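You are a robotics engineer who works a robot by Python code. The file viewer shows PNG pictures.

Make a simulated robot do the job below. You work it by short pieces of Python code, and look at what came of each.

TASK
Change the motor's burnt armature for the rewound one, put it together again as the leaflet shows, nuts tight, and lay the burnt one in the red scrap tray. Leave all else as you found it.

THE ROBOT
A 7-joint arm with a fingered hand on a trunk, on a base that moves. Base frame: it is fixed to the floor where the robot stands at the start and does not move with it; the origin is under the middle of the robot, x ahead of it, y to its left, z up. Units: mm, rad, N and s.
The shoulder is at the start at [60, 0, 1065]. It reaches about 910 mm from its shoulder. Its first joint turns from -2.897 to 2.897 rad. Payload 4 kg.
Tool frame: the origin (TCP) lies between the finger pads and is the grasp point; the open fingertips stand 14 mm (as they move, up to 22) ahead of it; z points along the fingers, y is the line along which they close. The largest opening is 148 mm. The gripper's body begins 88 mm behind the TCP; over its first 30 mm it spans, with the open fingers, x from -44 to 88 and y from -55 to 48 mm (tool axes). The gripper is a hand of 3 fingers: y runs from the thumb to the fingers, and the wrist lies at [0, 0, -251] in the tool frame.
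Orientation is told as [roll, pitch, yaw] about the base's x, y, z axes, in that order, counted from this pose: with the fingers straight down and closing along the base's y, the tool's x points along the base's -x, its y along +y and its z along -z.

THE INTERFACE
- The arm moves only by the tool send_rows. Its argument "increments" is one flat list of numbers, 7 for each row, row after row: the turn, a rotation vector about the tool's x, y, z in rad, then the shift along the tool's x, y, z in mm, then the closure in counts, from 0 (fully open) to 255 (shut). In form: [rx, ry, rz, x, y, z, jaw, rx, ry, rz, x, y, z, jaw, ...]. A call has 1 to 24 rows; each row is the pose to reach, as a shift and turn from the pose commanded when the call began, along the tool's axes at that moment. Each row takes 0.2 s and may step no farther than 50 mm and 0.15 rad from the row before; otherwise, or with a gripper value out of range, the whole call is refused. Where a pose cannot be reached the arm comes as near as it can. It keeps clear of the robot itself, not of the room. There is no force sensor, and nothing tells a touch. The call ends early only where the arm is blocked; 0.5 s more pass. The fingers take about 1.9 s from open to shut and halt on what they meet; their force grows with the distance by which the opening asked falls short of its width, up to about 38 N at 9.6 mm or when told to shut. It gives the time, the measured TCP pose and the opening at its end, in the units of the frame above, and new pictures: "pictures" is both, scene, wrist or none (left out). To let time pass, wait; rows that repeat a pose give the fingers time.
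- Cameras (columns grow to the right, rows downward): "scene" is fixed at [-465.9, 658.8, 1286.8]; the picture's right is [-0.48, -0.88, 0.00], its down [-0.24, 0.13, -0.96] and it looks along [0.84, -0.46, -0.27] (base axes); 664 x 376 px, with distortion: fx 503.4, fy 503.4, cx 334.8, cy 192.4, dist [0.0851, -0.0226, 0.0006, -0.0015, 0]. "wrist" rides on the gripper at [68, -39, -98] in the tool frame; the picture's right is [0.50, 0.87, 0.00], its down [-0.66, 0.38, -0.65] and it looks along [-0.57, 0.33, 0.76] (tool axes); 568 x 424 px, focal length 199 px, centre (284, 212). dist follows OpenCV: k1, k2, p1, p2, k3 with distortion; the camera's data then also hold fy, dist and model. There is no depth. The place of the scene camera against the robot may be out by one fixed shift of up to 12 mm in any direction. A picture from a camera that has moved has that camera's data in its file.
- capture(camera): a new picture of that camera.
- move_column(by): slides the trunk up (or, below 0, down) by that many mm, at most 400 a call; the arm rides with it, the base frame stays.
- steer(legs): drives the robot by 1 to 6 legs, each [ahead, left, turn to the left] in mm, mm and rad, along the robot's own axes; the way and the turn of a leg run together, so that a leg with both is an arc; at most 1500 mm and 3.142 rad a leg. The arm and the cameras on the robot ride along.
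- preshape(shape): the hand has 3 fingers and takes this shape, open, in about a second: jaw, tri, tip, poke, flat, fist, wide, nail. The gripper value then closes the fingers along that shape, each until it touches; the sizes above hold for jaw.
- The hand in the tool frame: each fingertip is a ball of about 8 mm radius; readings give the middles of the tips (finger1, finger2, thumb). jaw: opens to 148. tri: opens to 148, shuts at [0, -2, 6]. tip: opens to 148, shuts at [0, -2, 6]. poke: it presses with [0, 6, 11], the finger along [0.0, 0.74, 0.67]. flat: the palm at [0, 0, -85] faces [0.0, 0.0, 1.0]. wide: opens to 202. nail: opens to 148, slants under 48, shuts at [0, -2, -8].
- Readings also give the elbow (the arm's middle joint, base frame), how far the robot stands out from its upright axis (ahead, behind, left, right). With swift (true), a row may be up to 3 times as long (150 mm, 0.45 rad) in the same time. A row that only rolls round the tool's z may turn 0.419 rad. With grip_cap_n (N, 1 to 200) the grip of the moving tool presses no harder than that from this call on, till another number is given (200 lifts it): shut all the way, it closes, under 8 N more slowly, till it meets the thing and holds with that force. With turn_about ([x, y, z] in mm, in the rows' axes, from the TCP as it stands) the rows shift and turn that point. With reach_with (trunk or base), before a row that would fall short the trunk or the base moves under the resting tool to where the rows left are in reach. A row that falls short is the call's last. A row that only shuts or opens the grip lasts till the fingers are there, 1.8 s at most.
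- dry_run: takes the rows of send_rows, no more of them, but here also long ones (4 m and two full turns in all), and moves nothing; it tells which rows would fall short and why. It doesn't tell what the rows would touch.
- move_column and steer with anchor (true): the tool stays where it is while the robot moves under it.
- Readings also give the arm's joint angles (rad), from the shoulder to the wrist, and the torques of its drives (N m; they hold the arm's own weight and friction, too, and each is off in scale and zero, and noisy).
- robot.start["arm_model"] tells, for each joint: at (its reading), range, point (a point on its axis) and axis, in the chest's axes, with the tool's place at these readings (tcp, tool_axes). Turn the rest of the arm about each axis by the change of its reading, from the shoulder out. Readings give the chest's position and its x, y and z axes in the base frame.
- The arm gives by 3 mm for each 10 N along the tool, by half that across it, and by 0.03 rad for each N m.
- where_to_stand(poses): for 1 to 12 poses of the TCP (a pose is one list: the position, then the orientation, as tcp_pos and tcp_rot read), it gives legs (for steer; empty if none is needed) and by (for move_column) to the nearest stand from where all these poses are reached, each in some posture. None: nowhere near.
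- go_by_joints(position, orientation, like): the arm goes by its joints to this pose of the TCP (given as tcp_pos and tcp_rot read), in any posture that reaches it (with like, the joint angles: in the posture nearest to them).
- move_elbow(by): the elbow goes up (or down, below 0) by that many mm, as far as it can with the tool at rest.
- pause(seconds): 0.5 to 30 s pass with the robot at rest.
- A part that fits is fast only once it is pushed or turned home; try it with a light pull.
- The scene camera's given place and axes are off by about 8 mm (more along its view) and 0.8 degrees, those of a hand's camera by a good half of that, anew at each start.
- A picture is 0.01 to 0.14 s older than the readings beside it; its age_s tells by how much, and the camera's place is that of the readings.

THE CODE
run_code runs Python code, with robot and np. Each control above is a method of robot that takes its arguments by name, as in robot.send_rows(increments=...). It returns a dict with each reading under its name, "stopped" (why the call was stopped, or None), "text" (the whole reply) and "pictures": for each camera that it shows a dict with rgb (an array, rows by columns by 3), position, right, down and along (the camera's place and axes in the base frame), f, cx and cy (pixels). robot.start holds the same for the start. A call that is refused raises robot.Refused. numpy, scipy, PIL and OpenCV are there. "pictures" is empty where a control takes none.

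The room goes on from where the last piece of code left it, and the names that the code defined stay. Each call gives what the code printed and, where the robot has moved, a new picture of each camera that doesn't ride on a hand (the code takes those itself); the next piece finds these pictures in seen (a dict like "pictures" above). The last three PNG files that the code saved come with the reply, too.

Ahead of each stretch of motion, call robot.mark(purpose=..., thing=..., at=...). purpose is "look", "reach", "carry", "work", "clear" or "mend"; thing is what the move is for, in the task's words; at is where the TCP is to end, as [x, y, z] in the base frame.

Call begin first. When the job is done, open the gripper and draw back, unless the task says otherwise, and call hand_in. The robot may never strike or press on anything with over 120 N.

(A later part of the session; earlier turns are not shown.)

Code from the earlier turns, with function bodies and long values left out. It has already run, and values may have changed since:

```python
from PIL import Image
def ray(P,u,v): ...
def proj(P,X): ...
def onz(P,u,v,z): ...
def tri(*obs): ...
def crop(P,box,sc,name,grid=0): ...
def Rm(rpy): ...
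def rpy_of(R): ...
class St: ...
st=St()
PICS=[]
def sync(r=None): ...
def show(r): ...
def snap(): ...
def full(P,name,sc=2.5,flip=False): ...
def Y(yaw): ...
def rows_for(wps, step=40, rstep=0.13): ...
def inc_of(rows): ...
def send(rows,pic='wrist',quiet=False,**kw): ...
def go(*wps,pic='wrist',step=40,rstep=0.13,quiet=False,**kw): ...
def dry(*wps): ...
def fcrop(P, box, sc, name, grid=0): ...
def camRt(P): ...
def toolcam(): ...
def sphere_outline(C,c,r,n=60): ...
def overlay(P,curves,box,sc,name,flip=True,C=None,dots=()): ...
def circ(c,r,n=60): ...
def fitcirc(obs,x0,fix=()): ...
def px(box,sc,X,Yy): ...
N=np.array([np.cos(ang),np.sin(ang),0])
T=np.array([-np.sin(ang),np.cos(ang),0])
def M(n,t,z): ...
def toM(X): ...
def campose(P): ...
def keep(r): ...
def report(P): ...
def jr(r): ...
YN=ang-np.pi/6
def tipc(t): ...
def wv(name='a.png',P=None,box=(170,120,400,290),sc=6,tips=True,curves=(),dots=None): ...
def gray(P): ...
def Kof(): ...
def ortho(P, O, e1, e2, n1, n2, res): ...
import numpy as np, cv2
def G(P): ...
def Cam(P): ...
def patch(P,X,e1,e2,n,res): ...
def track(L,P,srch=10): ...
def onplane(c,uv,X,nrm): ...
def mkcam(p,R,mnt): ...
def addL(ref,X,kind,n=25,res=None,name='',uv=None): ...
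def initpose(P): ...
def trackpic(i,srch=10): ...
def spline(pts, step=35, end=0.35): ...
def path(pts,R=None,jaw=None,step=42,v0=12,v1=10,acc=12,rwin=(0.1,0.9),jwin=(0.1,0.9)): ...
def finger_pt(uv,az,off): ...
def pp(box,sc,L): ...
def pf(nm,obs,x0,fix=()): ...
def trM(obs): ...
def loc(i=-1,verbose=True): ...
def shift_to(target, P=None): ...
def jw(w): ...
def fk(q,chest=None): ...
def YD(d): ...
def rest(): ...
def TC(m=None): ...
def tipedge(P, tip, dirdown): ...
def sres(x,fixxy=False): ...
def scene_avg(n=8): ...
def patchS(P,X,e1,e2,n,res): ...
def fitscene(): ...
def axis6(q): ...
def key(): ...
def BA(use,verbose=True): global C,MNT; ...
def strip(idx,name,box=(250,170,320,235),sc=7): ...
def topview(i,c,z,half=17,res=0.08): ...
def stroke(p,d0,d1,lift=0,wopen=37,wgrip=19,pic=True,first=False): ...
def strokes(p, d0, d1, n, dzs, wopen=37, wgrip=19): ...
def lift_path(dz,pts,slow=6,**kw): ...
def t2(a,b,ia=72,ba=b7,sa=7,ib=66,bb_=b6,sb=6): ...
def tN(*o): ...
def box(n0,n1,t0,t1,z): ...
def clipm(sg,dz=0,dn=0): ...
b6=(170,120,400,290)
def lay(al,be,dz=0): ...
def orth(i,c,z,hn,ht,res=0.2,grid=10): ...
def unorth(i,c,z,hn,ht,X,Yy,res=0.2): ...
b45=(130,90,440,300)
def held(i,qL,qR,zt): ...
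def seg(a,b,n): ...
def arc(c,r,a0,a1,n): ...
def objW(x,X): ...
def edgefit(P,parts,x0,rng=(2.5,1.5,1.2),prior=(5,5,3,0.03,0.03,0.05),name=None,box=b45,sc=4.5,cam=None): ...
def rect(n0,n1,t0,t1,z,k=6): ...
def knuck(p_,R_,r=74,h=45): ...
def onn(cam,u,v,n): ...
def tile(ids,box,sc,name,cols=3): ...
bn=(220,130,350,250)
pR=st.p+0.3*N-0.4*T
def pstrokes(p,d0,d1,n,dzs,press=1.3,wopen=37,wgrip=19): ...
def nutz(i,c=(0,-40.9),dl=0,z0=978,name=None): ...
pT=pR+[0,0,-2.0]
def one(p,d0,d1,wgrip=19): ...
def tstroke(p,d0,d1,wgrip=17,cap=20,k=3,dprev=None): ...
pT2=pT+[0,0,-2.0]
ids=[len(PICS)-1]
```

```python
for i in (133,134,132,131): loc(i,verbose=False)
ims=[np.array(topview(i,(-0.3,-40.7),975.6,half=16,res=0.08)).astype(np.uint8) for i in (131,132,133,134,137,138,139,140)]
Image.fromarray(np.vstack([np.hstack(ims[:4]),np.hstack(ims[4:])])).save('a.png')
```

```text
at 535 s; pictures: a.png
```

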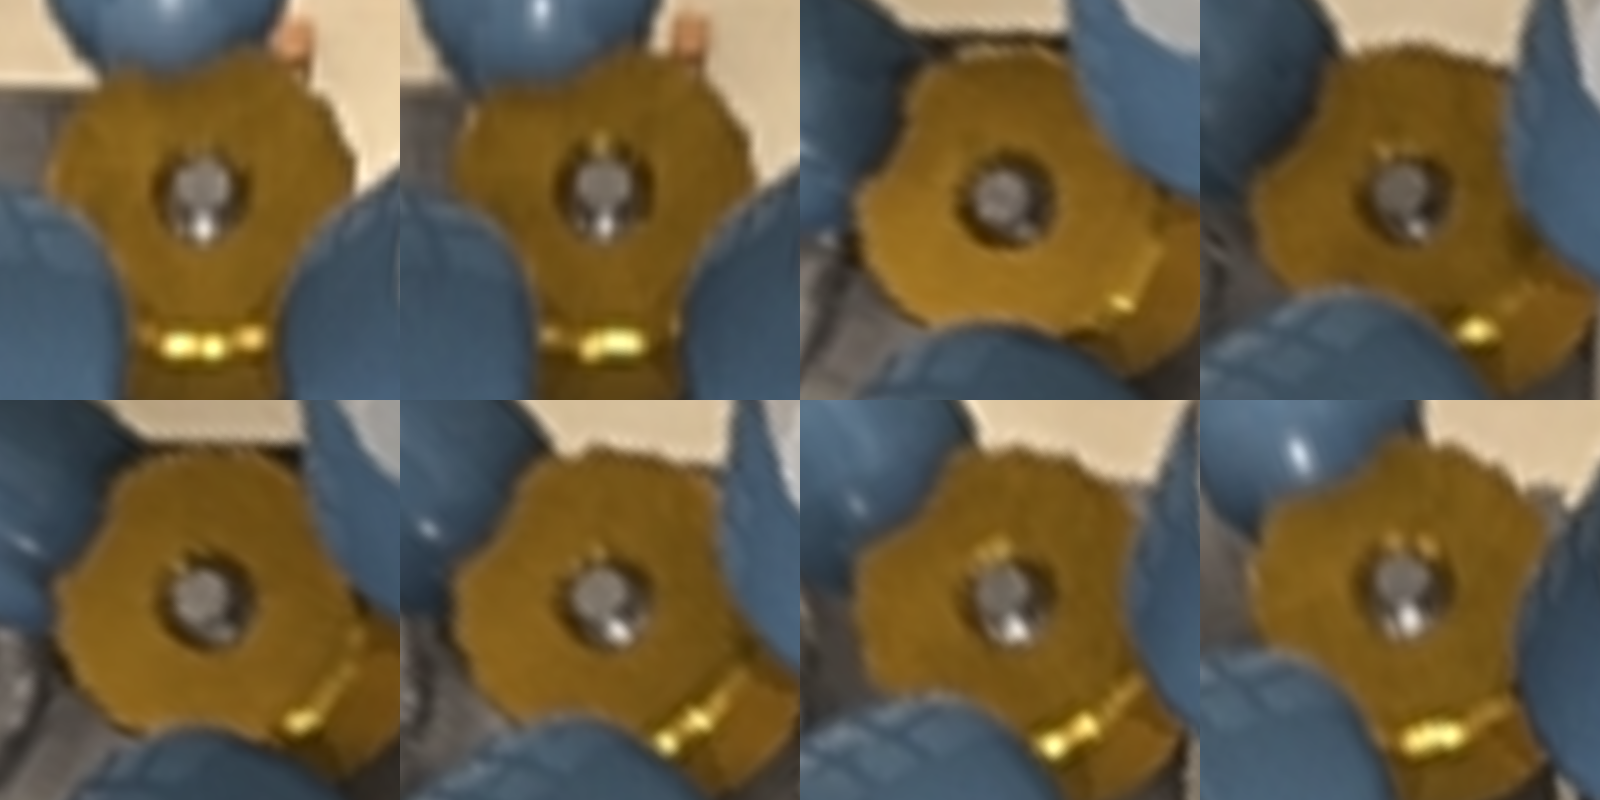

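```python
ids=[140]
for d in (9,-1):
    r=send(rows_for([(None,YD(d),None)]),pic=None,quiet=True)
    print(' ',round(np.degrees(r['tcp_rot'][2]-YN),2),r['joint torques'],r['fingertips'])
    rest();loc();ids.append(len(PICS)-1)
    if r['joint torques'][1]>-11: break
tile(ids+[17,22,132],(250,150,320,235),6.5,'a.png')
```

```text
9.71 [0.9, -16.26, -1.45, -6.72, -0.38, -0.51, 0.25] [[10.9, 7.6, 3.8], [-15.6, 9.1, 5.7], [0.1, -16.6, 5.0]]
  pic 141
  loc 141 n 20 M [ -1.04 -37.   976.15] rpy [ 1.6  0.4 80.8] fk- [ 0.21 -3.11 -1.09] | act-cmd [0.7  5.07 1.37]
  -0.37 [2.21, -15.08, -2.12, -6.47, -0.83, -0.72, 0.31] [[10.9, 7.6, 3.8], [-16.2, 9.7, 6.0], [0.1, -16.6, 5.0]]
  pic 142
  loc 142 n 19 M [ -0.48 -40.01 976.23] rpy [  4.6   2.1 -97.5] fk- [ 0.08 -1.23 -0.56] | act-cmd [1.26 2.06 1.45]
at 536 s; pictures: scene, a.png
```

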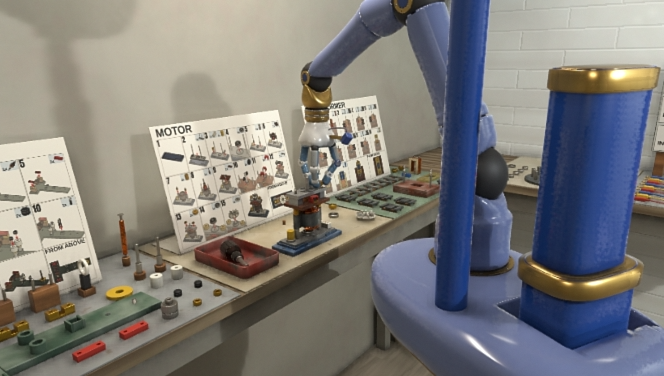

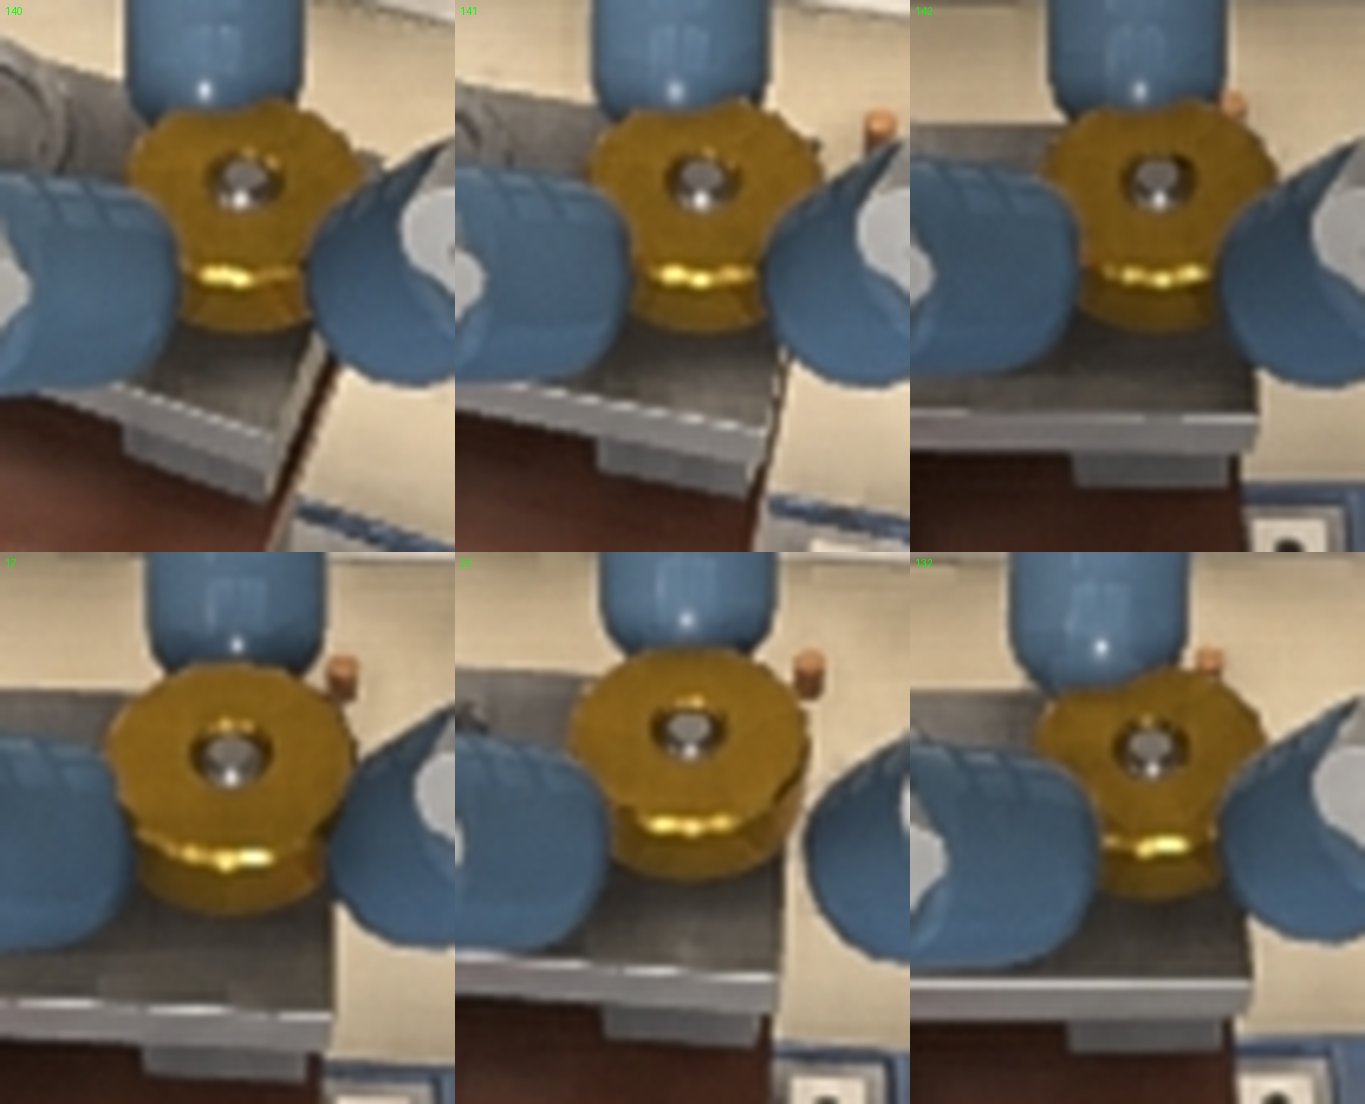

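```python
robot.mark(purpose='clear',thing='right brass nut',at=list(map(float,M(0,-45,1000))))
r=send(rows_for([(None,None,jw(37)),(st.p+[0,0,8],None,None,8)]),pic=None,quiet=True)
P=rest();loc();wv('b.png',box=bn,sc=6,tips=False)
tg=M(115,-253.5,841.5)
robot.mark(purpose='reach',thing='left brass nut',at=list(map(float,tg)))
off=M(0,0,0)-M(1.5,1.3,0.0)
rows=path([M(2,-48,1003),M(35,-115,1005),M(100,-225,945),M(115,-252,885)+off,M(115,-253.5,856)+off],R=YD(1),jaw=jw(36.5),step=45,v0=14,v1=8,acc=9)
r=send(rows,pic=None)
P=rest();loc();wv('a.png')
```

```text
pic 143
  loc 143 n 22 M [  0.35 -42.3  983.44] rpy [   3.7    1.7 -106.6] fk- [-0.31  1.16 -0.96] | act-cmd [ 2.09 -0.23  0.66]
t 541.5 pos [834.9, -17.7, 858.0] rot [0.0, 0.004, -0.073] w 37.6 stop None
  tips [[22.6, 12.8, 6.2], [-23.3, 13.0, 7.1], [0.1, -25.8, 6.0]] q [-0.037, 0.99, -0.138, 1.049, 0.131, 1.114, -1.595]
  tq [0.28, -22.18, -0.42, -5.44, -0.07, 0.04, 0.02] chest [170.9, -0.6, 1064.5]
  cmd [833.77 -19.48 856.  ] [ 0.    0.   -0.07] err [1.13 1.78 2.  ]
  pic 144
  loc 144 n 3 M [ 116.53 -255.26  857.54] rpy [  1.5   3.5 -73.7] fk- [-1.22  1.11 -0.83] | act-cmd [ 3.03 -0.46  1.54]
at 541 s; pictures: scene, b.png, a.png
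```

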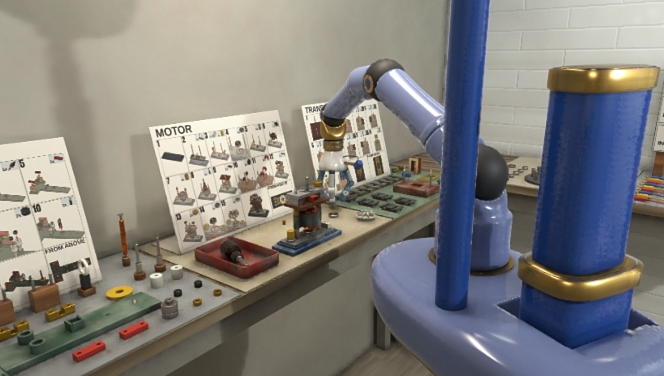

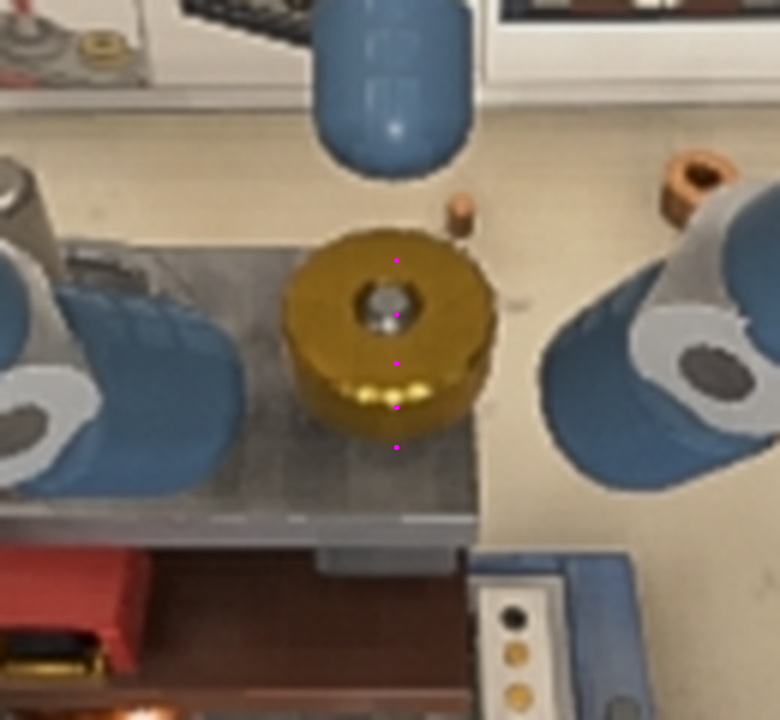

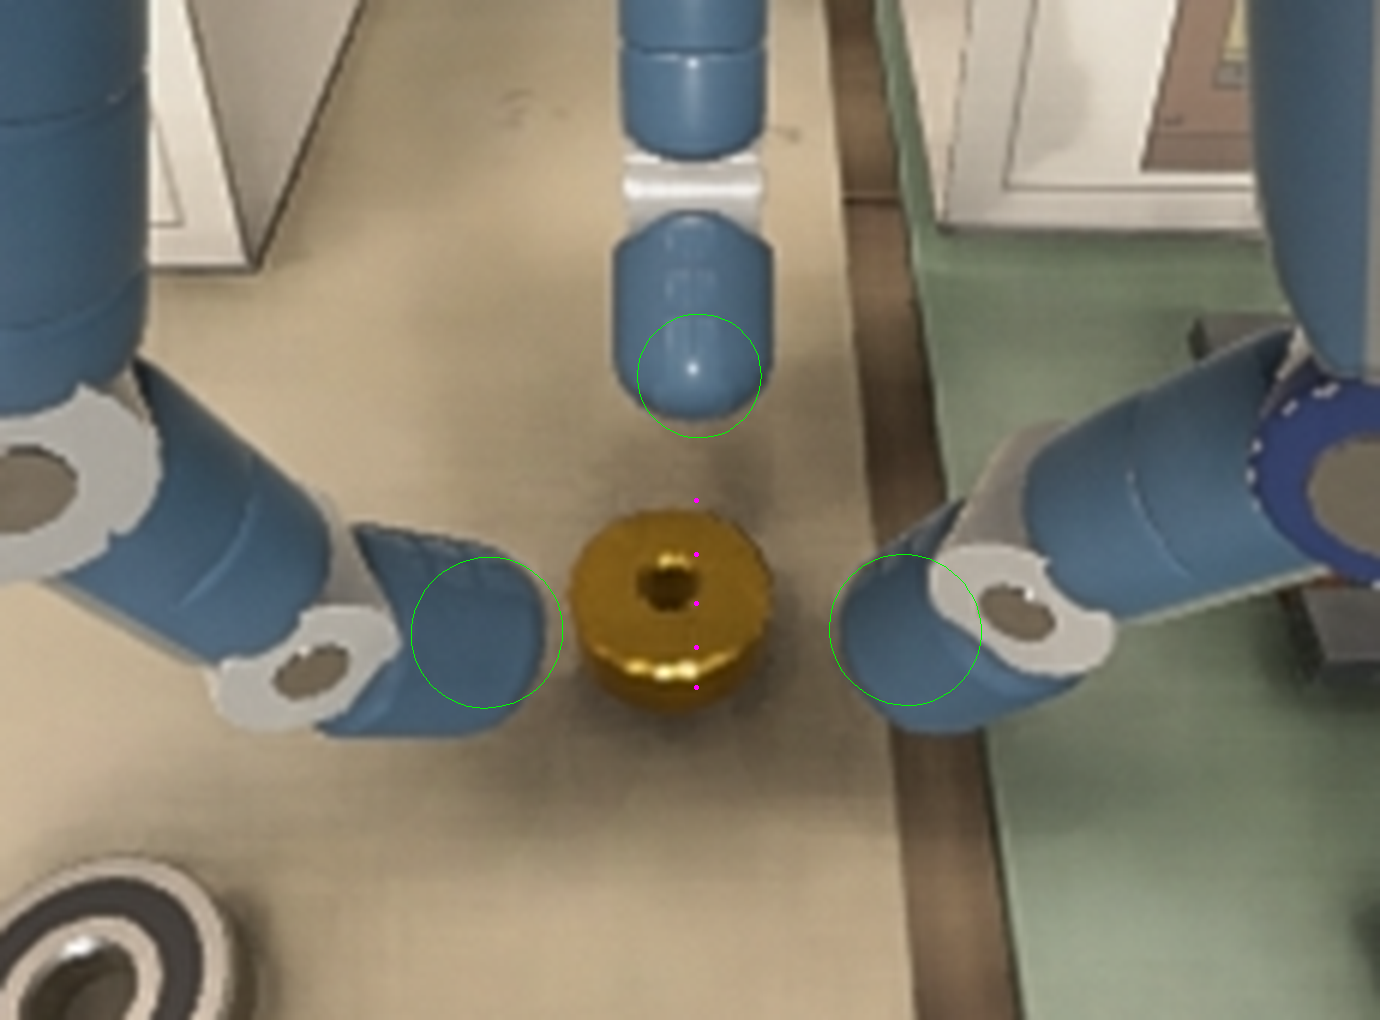

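```python
X=onz(PICS[-1]['cam'],*px(b6,6,668,583),840.5);print(toM(X))
p=shift_to(X+[0,0,1.2])
r=go((p+[0,0,8],None,None,12),(p,None,jw(33),8),(None,None,jw(19)),(None,None,None),(None,None,None),pic=None,grip_cap_n=15)
P=rest();loc();wv('a.png',box=bn,sc=7,tips=False)
```

```text
[ 117.4  -251.71  840.5 ]
t 543.5 pos [835.8, -14.7, 841.6] rot [0.001, 0.002, -0.071] w 23.0 stop None
  tips [[13.9, 8.1, 5.0], [-15.2, 8.4, 5.5], [-0.1, -17.4, 4.2]] q [-0.042, 1.009, -0.134, 1.063, 0.131, 1.08, -1.592]
  tq [0.06, -22.7, -0.31, -5.19, 0.01, 0.03, 0.02] chest [171.0, -0.5, 1064.5]
  cmd [833.08 -15.89 840.16] [ 0.    0.   -0.07] err [2.72 1.19 1.44]
  pic 145
  loc 145 n 1 M [ 116.81 -250.91  841.75] rpy [  1.    2.6 -72. ] fk- [-0.51  0.47 -0.88] | act-cmd [2.44 0.35 1.59]
at 544 s; pictures: scene, a.png
```

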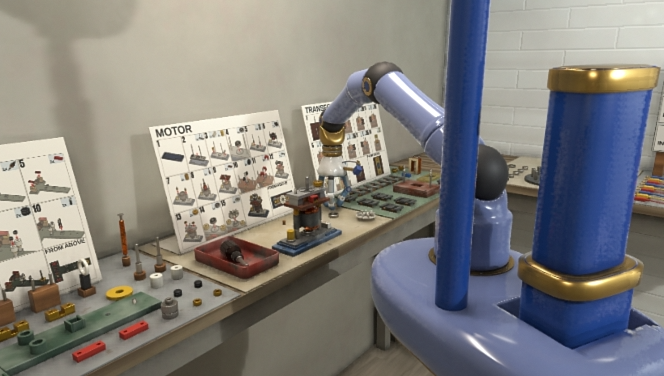

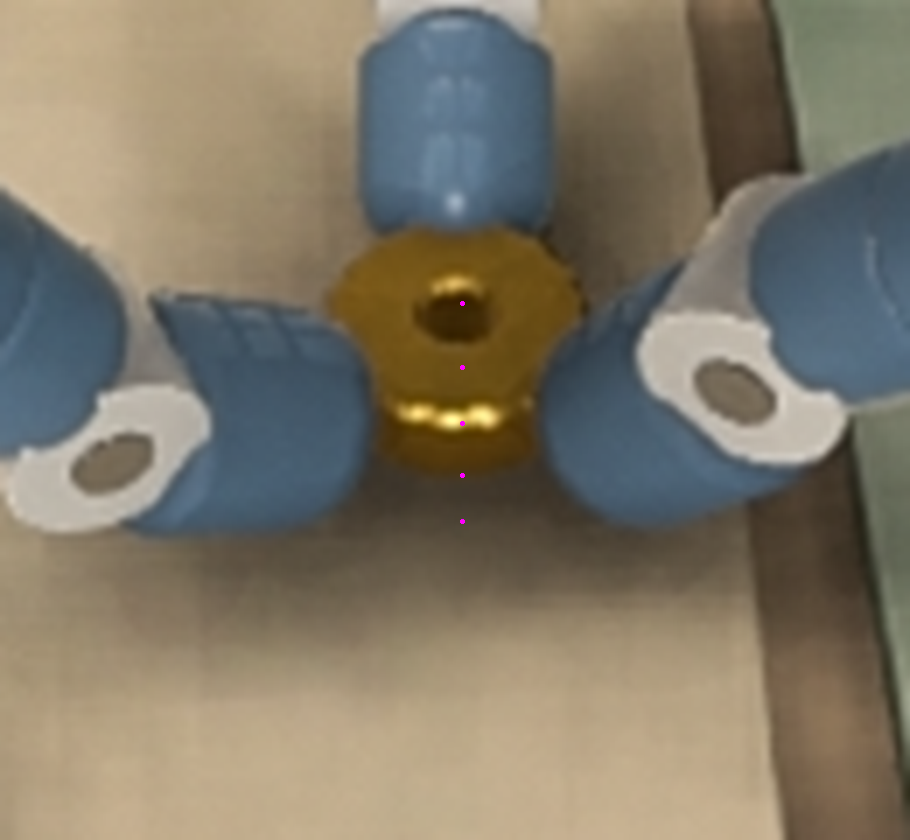

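```python
robot.mark(purpose='carry',thing='left brass nut',at=list(map(float,M(0,40.9,980.5))))
off=M(0,0,0)-M(1.4,1.2,0.5)
rows=lift_path(12,[M(113,-238,910),M(95,-150,990),M(55,-20,1018),M(16,38,1014),M(1,40.7,1005)+off,M(0,40.7,997)+off],slow=12,step=45,v0=14,v1=5,acc=8)
r=send(rows,pic=None)
P=rest();loc();wv('a.png',box=bn,sc=9,tips=False)
tile([55,56,len(PICS)-1],(255,175,315,235),7.5,'b.png')
```

```text
t 546.7 pos [607.8, 202.3, 996.7] rot [0.001, 0.002, -0.071] w 23.1 stop None
  tips [[13.9, 8.1, 5.0], [-15.2, 8.4, 5.5], [-0.1, -17.4, 4.2]] q [-0.56, 0.29, -0.086, 1.803, 0.03, 1.051, -1.035]
  tq [0.58, -12.87, -0.03, -5.35, 0.06, -0.09, -0.04] chest [170.8, -0.5, 1064.1]
  cmd [606.4  199.88 996.5 ] [ 0.    0.   -0.07] err [1.4  2.42 0.2 ]
  pic 146
  loc 146 n 20 M [  2.34  39.86 996.67] rpy [  1.    1.5 -72. ] fk- [-0.71  0.13 -0.73] | act-cmd [3.74 0.36 0.17]
at 547 s; pictures: scene, a.png, b.png
```

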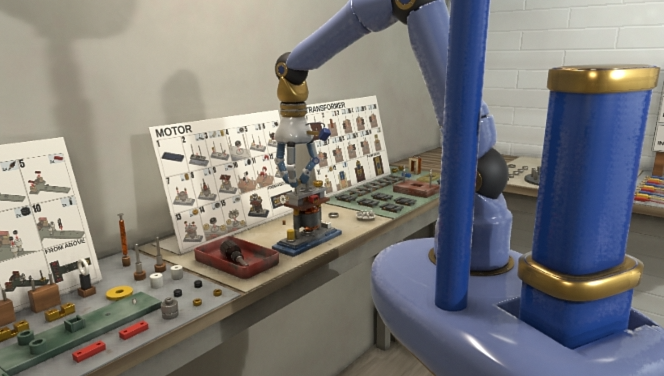

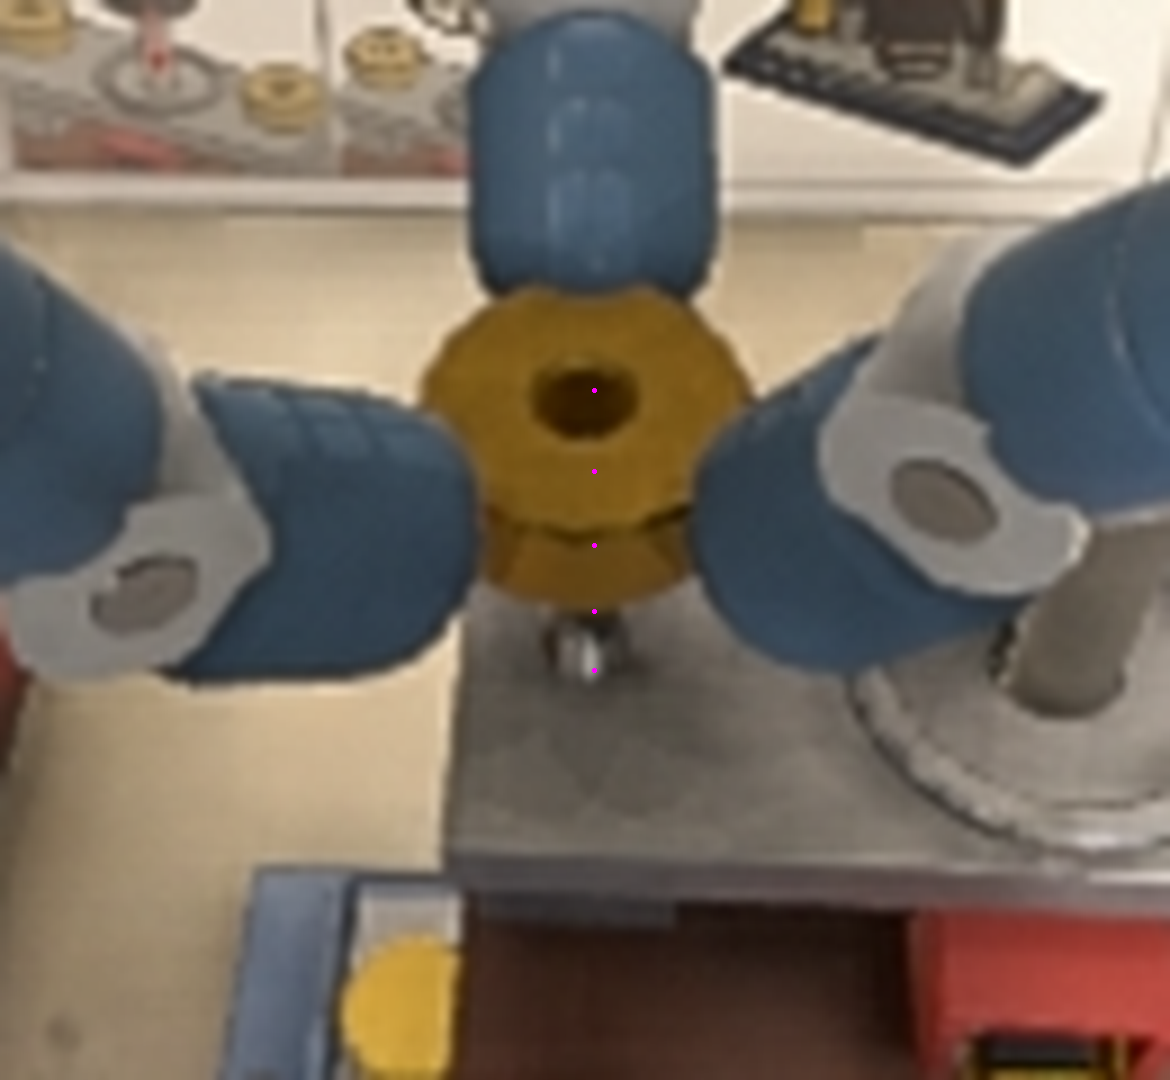

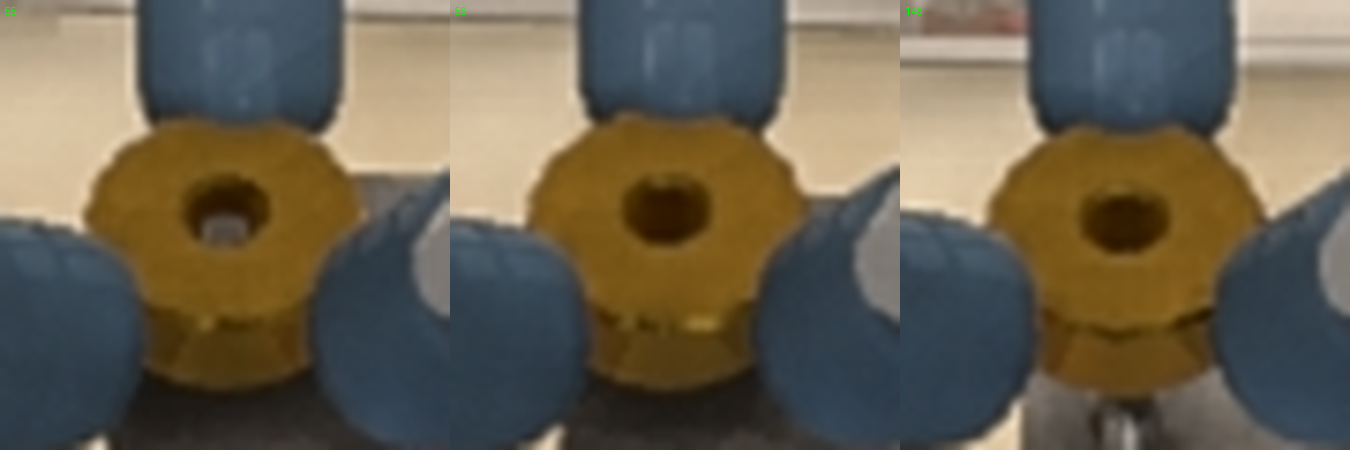

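```python
P=PICS[-1]
sb=onz(P['cam'],*px(bn,9,586,648),962);nh=onz(P['cam'],*px(bn,9,585,401),toM(P['bp'])[2]-1.5)
print(toM(sb),toM(nh))
p=st.p+(sb-nh)*[1,1,0]*0.85
r=go((p+[0,0,-2.5],None,None,4),pic=None)
P=rest();loc();wv('a.png',box=bn,sc=9,tips=False)
```

```text
[  1.46  40.68 962.  ] [  2.55  40.6  995.17]
t 547.3 pos [607.8, 201.6, 994.5] rot [0.001, 0.002, -0.071] w 23.1 stop None
  tips [[13.9, 8.1, 5.0], [-15.2, 8.4, 5.5], [-0.1, -17.4, 4.2]] q [-0.56, 0.29, -0.086, 1.812, 0.03, 1.044, -1.035]
  tq [0.09, -12.8, -0.1, -5.16, 0.0, -0.1, 0.04] chest [170.8, -0.5, 1064.1]
  cmd [605.52 199.56 994.  ] [ 0.    0.   -0.07] err [2.28 2.04 0.5 ]
  pic 147
  loc 147 n 18 M [  0.7   40.34 994.1 ] rpy [  0.4   1.5 -72.4] fk- [-0.75 -0.51 -0.83] | act-cmd [3.04 0.77 0.1 ]
at 547 s; pictures: scene, a.png
```

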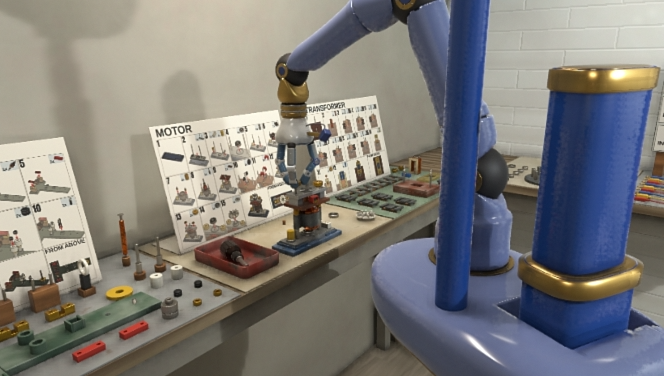

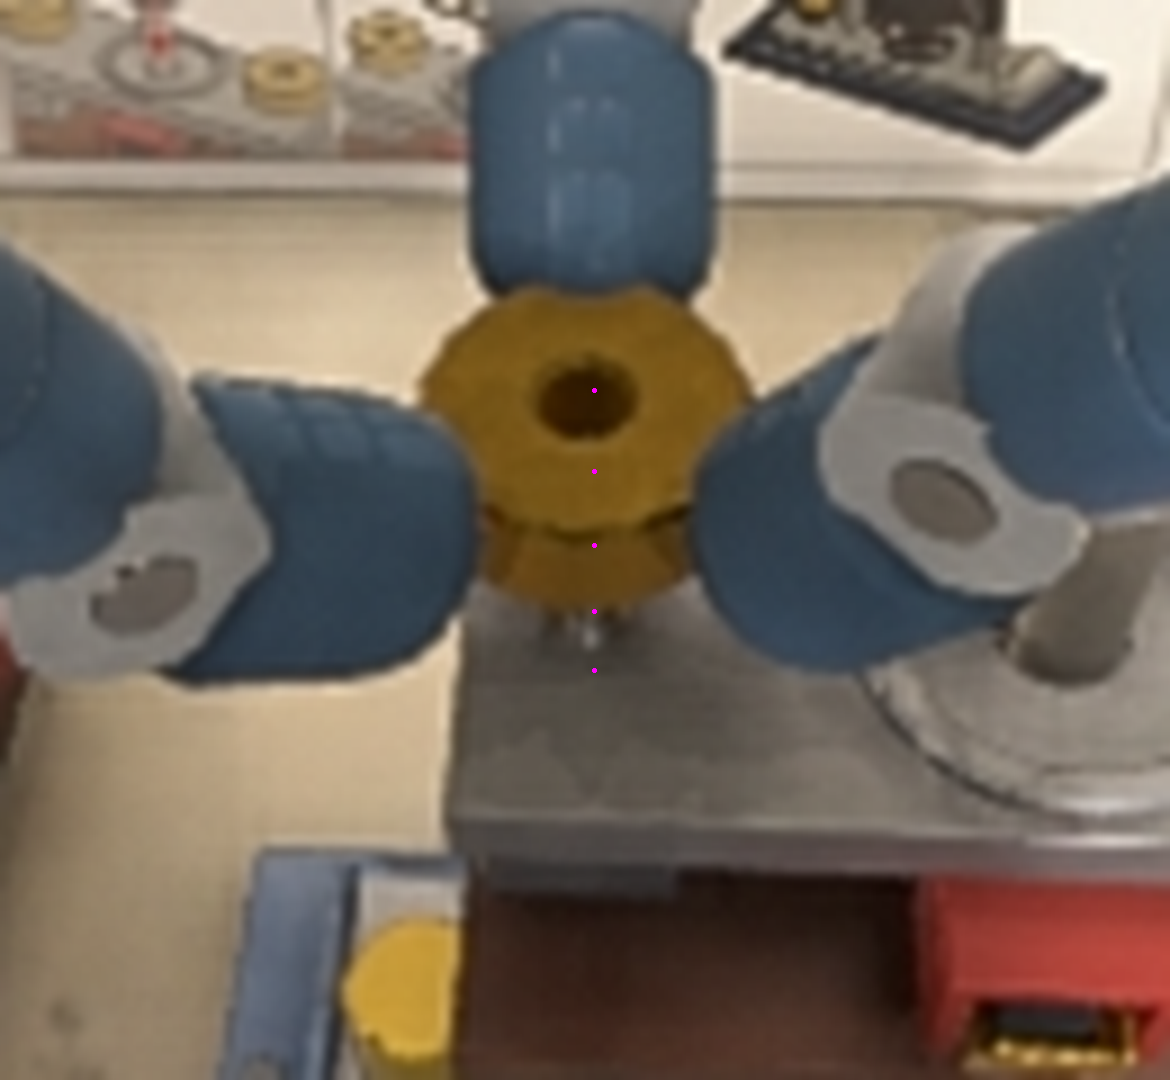

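```python
p=st.p.copy()
r=go((p+[0,0,-7],None,None,2),pic=None)
P=rest();loc();wv('a.png',box=bn,sc=6,tips=False)
if r['joint torques'][1]<-12 and toM(P['bp'])[2]<989:
    r=go((p+[0,0,-14.8],None,None,2),pic=None)
    P=rest();loc();wv('b.png',box=bn,sc=6,tips=False)
```

```text
t 548.5 pos [605.8, 199.6, 989.4] rot [0.003, 0.0, -0.071] w 23.7 stop None
  tips [[14.8, 9.3, 4.1], [-15.2, 8.4, 5.5], [-0.1, -17.4, 4.2]] q [-0.56, 0.291, -0.084, 1.824, 0.03, 1.026, -1.035]
  tq [0.15, -11.37, -0.13, -3.73, -0.01, -0.05, 0.03] chest [170.6, -0.6, 1064.2]
  cmd [605.52 199.56 987.  ] [ 0.    0.   -0.07] err [0.28 0.04 2.4 ]
  pic 148
  loc 148 n 18 M [ -0.64  40.3  989.52] rpy [  1.5  -0.3 -71.8] fk- [ 0.38  0.22 -0.16] | act-cmd [1.69 0.73 2.52]
at 548 s; pictures: scene, a.png
```

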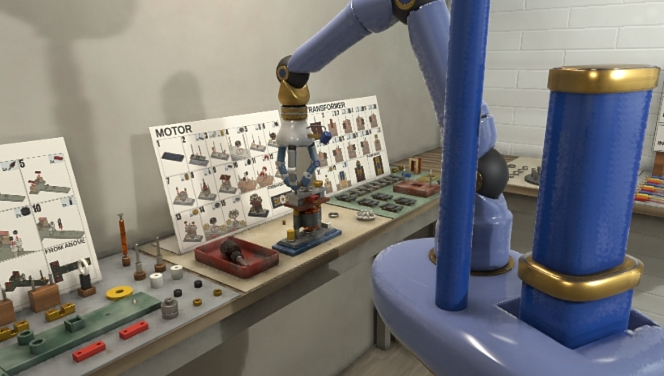

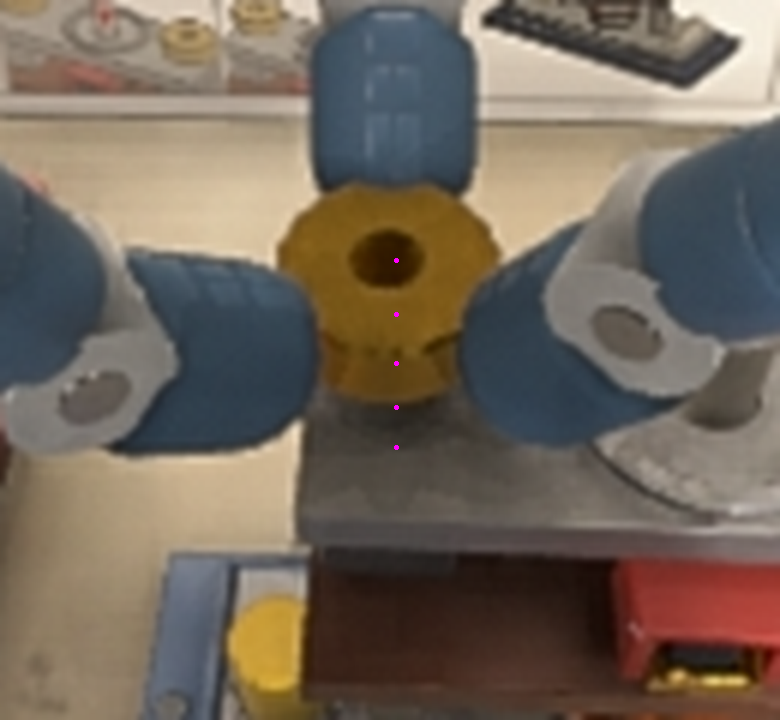

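```python
overlay(PICS[146],[circ(M(1.0,40.8,962),3.5),circ(M(1.0,40.8,962),2.7)],(270,160,305,190),20,'t1.png',C=PICS[146]['cam'])
overlay(PICS[147],[circ(M(1.0,40.8,962),3.5),circ(M(1.0,40.8,962),2.7)],(270,160,305,190),20,'t2.png',C=PICS[147]['cam'])
Image.fromarray(np.hstack([np.array(Image.open(f't{k}.png')) for k in (1,2)])).save('b.png')
tile([146,147,148],(255,175,315,235),7.5,'a.png')
for i,sc,q in [(146,9,(560,856)),(147,9,(560,818)),(148,6,(380,518))]:
    print(i,'bridge near edge',toM(onz(PICS[i]['cam'],*px(bn,sc,*q),961.9)))
print('ref',toM(onz(PICS[67]['cam'],*px(b45,4.5,620,535),961.9)))
# stud tops in the picture taken after the plate was on
P=PICS[110];bz=(190,60,380,230)
print(tN((110,bz,7,(297,214)),(109,(170,110,400,290),6,(200,65))),tN((110,bz,7,(855,503)),(109,(170,110,400,290),6,(942,332))))
print(tN((110,bz,7,(297,214)),(120,bn,9,(228,-40))))
```

```text
146 bridge near edge [-17.93  42.35 961.9 ]
147 bridge near edge [-17.52  42.84 961.9 ]
148 bridge near edge [-17.56  41.96 961.9 ]
ref [-19.36  10.68 961.9 ]
(array([  2.58,  44.1 , 973.93]), [0.2, 0.2]) (array([  1.96, -40.44, 974.4 ]), [0.0, 0.0])
(array([  0.7 ,  39.98, 980.85]), [1.2, 1.2])
at 548 s; pictures: t2.png, b.png, a.png
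```

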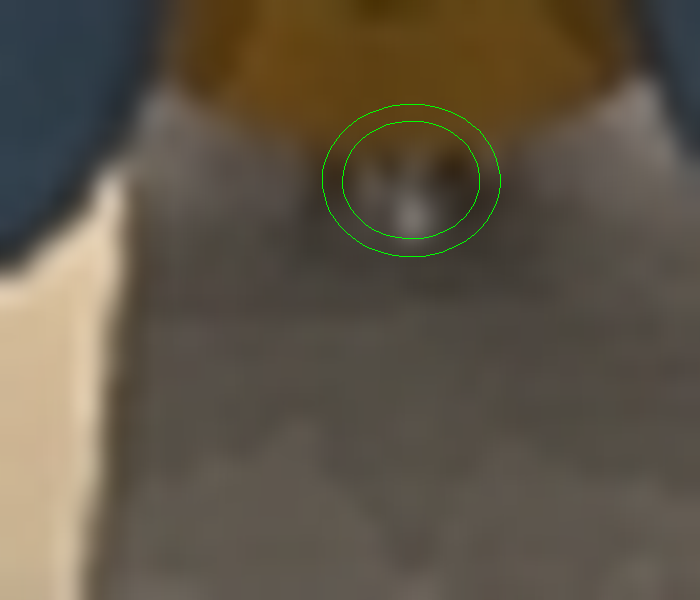

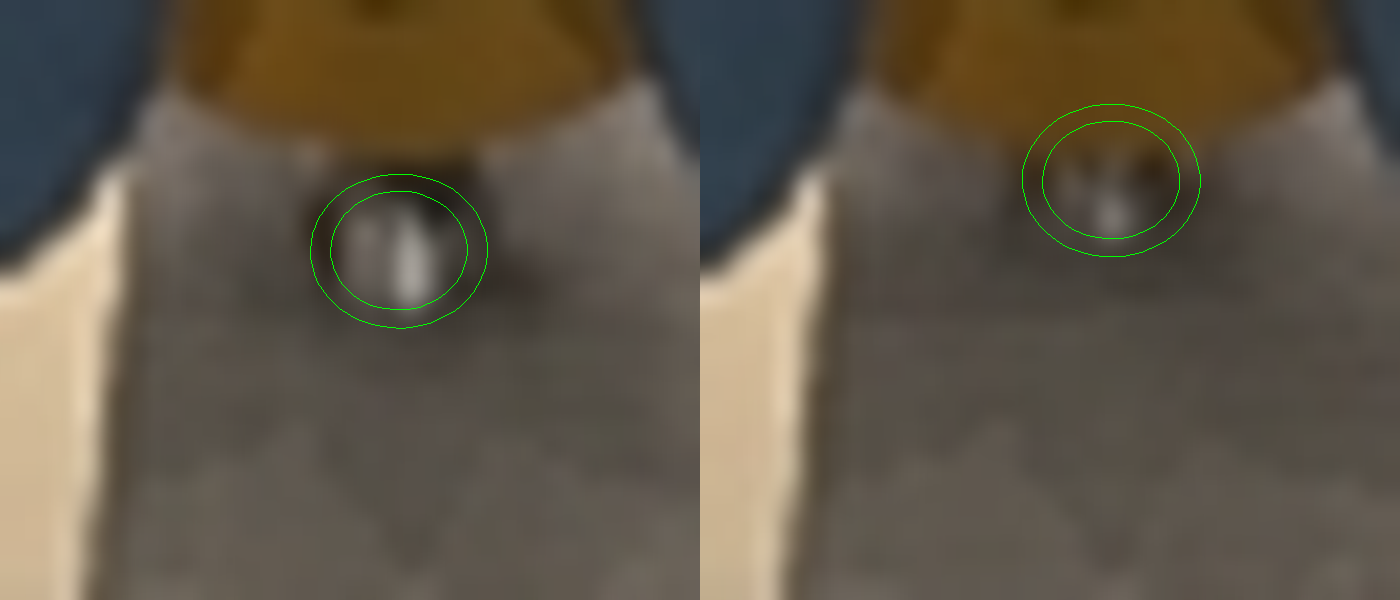

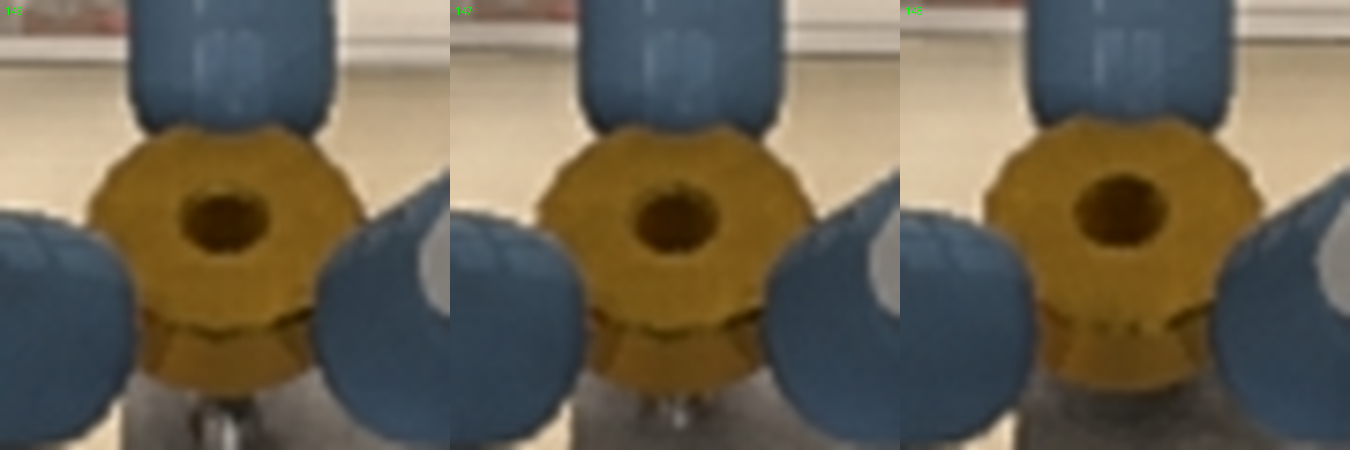

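```python
p=st.p+1.5*N-0.2*T
r=go((p+[0,0,1.2],None,None,2),(p+[0,0,-0.5],None,None,1),pic=None)
P=rest();loc();wv('a.png',box=bn,sc=6,tips=False)
```

```text
t 549.5 pos [608.1, 202.1, 988.0] rot [0.001, 0.002, -0.071] w 24.1 stop None
  tips [[14.8, 9.3, 4.1], [-15.2, 8.4, 5.5], [-0.1, -17.4, 4.2]] q [-0.559, 0.298, -0.084, 1.82, 0.031, 1.026, -1.037]
  tq [0.15, -13.35, 0.09, -4.82, 0.01, 0.27, 0.01] chest [171.0, -0.4, 1064.1]
  cmd [606.97 200.   986.5 ] [ 0.    0.   -0.07] err [1.13 2.1  1.5 ]
  pic 149
  loc 149 n 18 M [  1.24  40.16 987.64] rpy [  0.5   1.8 -72.1] fk- [-0.46  0.18 -0.19] | act-cmd [2.07 0.79 1.14]
at 550 s; pictures: scene, a.png
```

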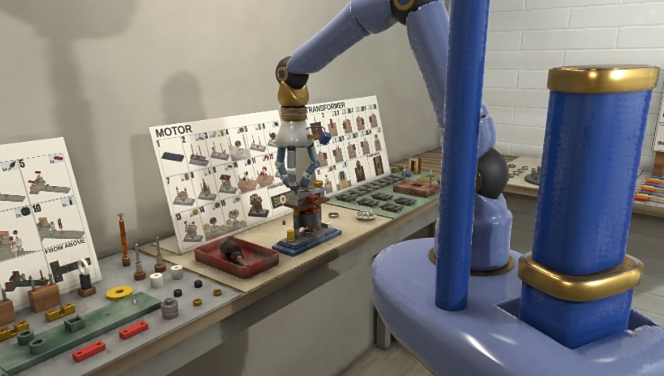

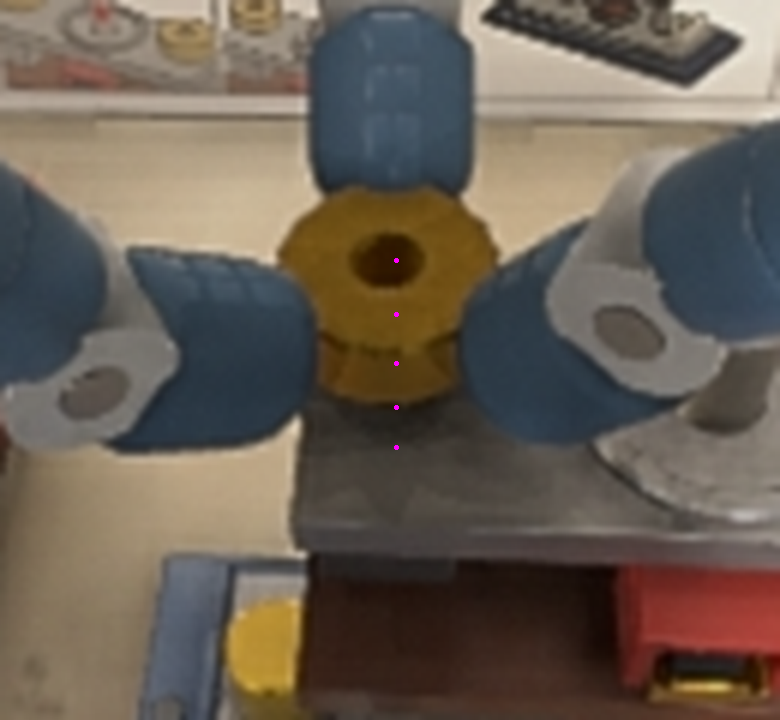

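```python
p=st.p.copy()
r=go((p+[0,0,-8.7],None,None,2.2),pic=None)
P=rest();loc();wv('a.png',box=bn,sc=6,tips=False)
```

```text
t 550.8 pos [608.7, 202.6, 980.1] rot [0.003, 0.002, -0.071] w 23.5 stop None
  tips [[14.8, 9.3, 4.1], [-15.2, 9.1, 4.9], [-0.1, -17.4, 4.2]] q [-0.557, 0.311, -0.082, 1.831, 0.031, 1.004, -1.038]
  tq [0.1, -12.47, 0.1, -3.92, 0.04, 0.23, 0.0] chest [170.8, -0.5, 1064.2]
  cmd [606.97 200.   977.8 ] [ 0.    0.   -0.07] err [1.73 2.6  2.3 ]
  pic 150
  loc 150 n 17 M [  1.8   39.79 979.76] rpy [  0.4   1.4 -72. ] fk- [-0.85  0.31 -1.01] | act-cmd [2.63 0.42 1.96]
at 551 s; pictures: scene, a.png
```

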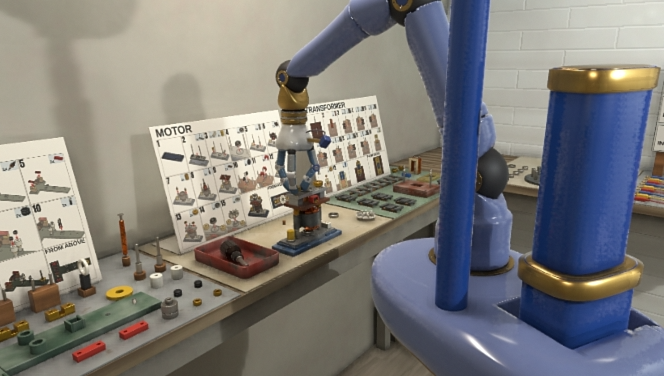

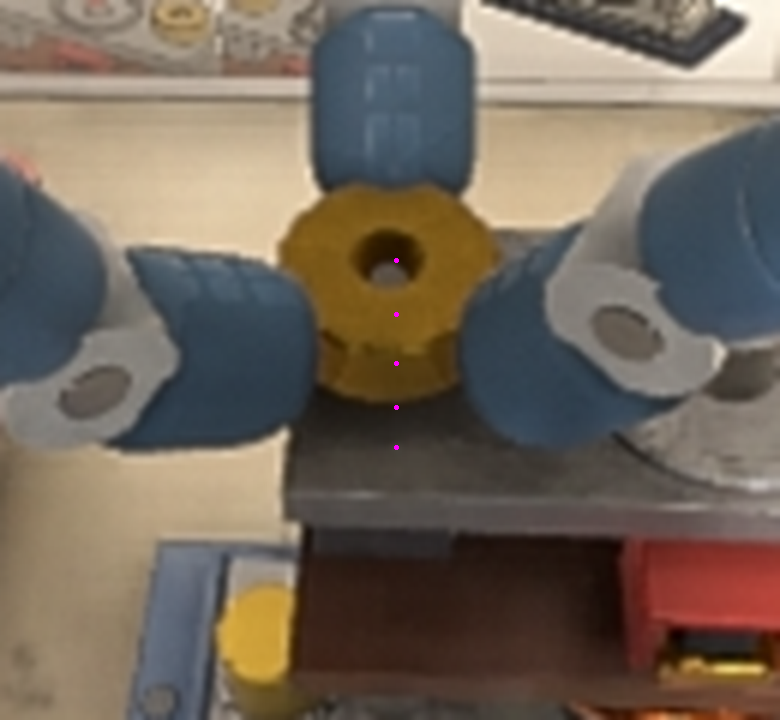

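```python
robot.mark(purpose='work',thing='left brass nut',at=list(map(float,M(1,40.9,976))))
pL=st.p+0.0*N+0.7*T
r=go((None,YD(-62),None),pic=None)
P=rest();loc();ids=[len(PICS)-1]
r=pstrokes(pL+[0,0,1.3],2,-62,6,-0.12,press=1.2)
P=rest();loc();ids.append(len(PICS)-1)
tile(ids+[52],(250,150,320,235),6.5,'a.png')
```

```text
t 551.9 pos [607.8, 203.2, 980.0] rot [0.003, 0.001, -1.172] w 23.5 stop None
  tips [[14.8, 9.3, 4.1], [-15.0, 10.4, 4.7], [0.2, -16.7, 4.1]] q [-0.73, 0.316, -0.286, 1.838, 0.103, 0.998, 0.0]
  tq [-0.14, -12.29, -0.28, -4.6, 0.11, 0.08, 0.06] chest [170.9, -0.6, 1064.6]
  cmd [606.97 200.   977.8 ] [ 0.    0.   -1.18] err [0.83 3.2  2.2 ]
  pic 151
  loc 151 n 17 M [  0.35  40.34 979.55] rpy [    2.6    -1.4 -1170. ] fk- [ 0.62  0.41 -0.44] | act-cmd [1.19 0.97 1.75]
t 560.0 w 22.9 [  1.85  41.54 978.4 ] [0.7, -12.87, -0.78, -4.44, -0.09, 0.67, 0.02] -62.2
t 568.1 w 23.8 [  1.35  41.66 978.8 ] [0.75, -12.9, -0.92, -3.64, -0.21, 0.62, 0.07] -62.3
t 576.6 w 25.1 [  1.77  41.14 978.2 ] [0.23, -14.39, -1.14, -4.44, -0.23, 0.61, 0.01] -62.4
  pic 152
  loc 152 n 16 M [  1.15  40.81 978.15] rpy [   -2.3    -3.  -1177.4] fk- [-0.1  -0.07 -0.17] | act-cmd [1.98 0.74 0.85]
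at 577 s; pictures: scene, a.png
```

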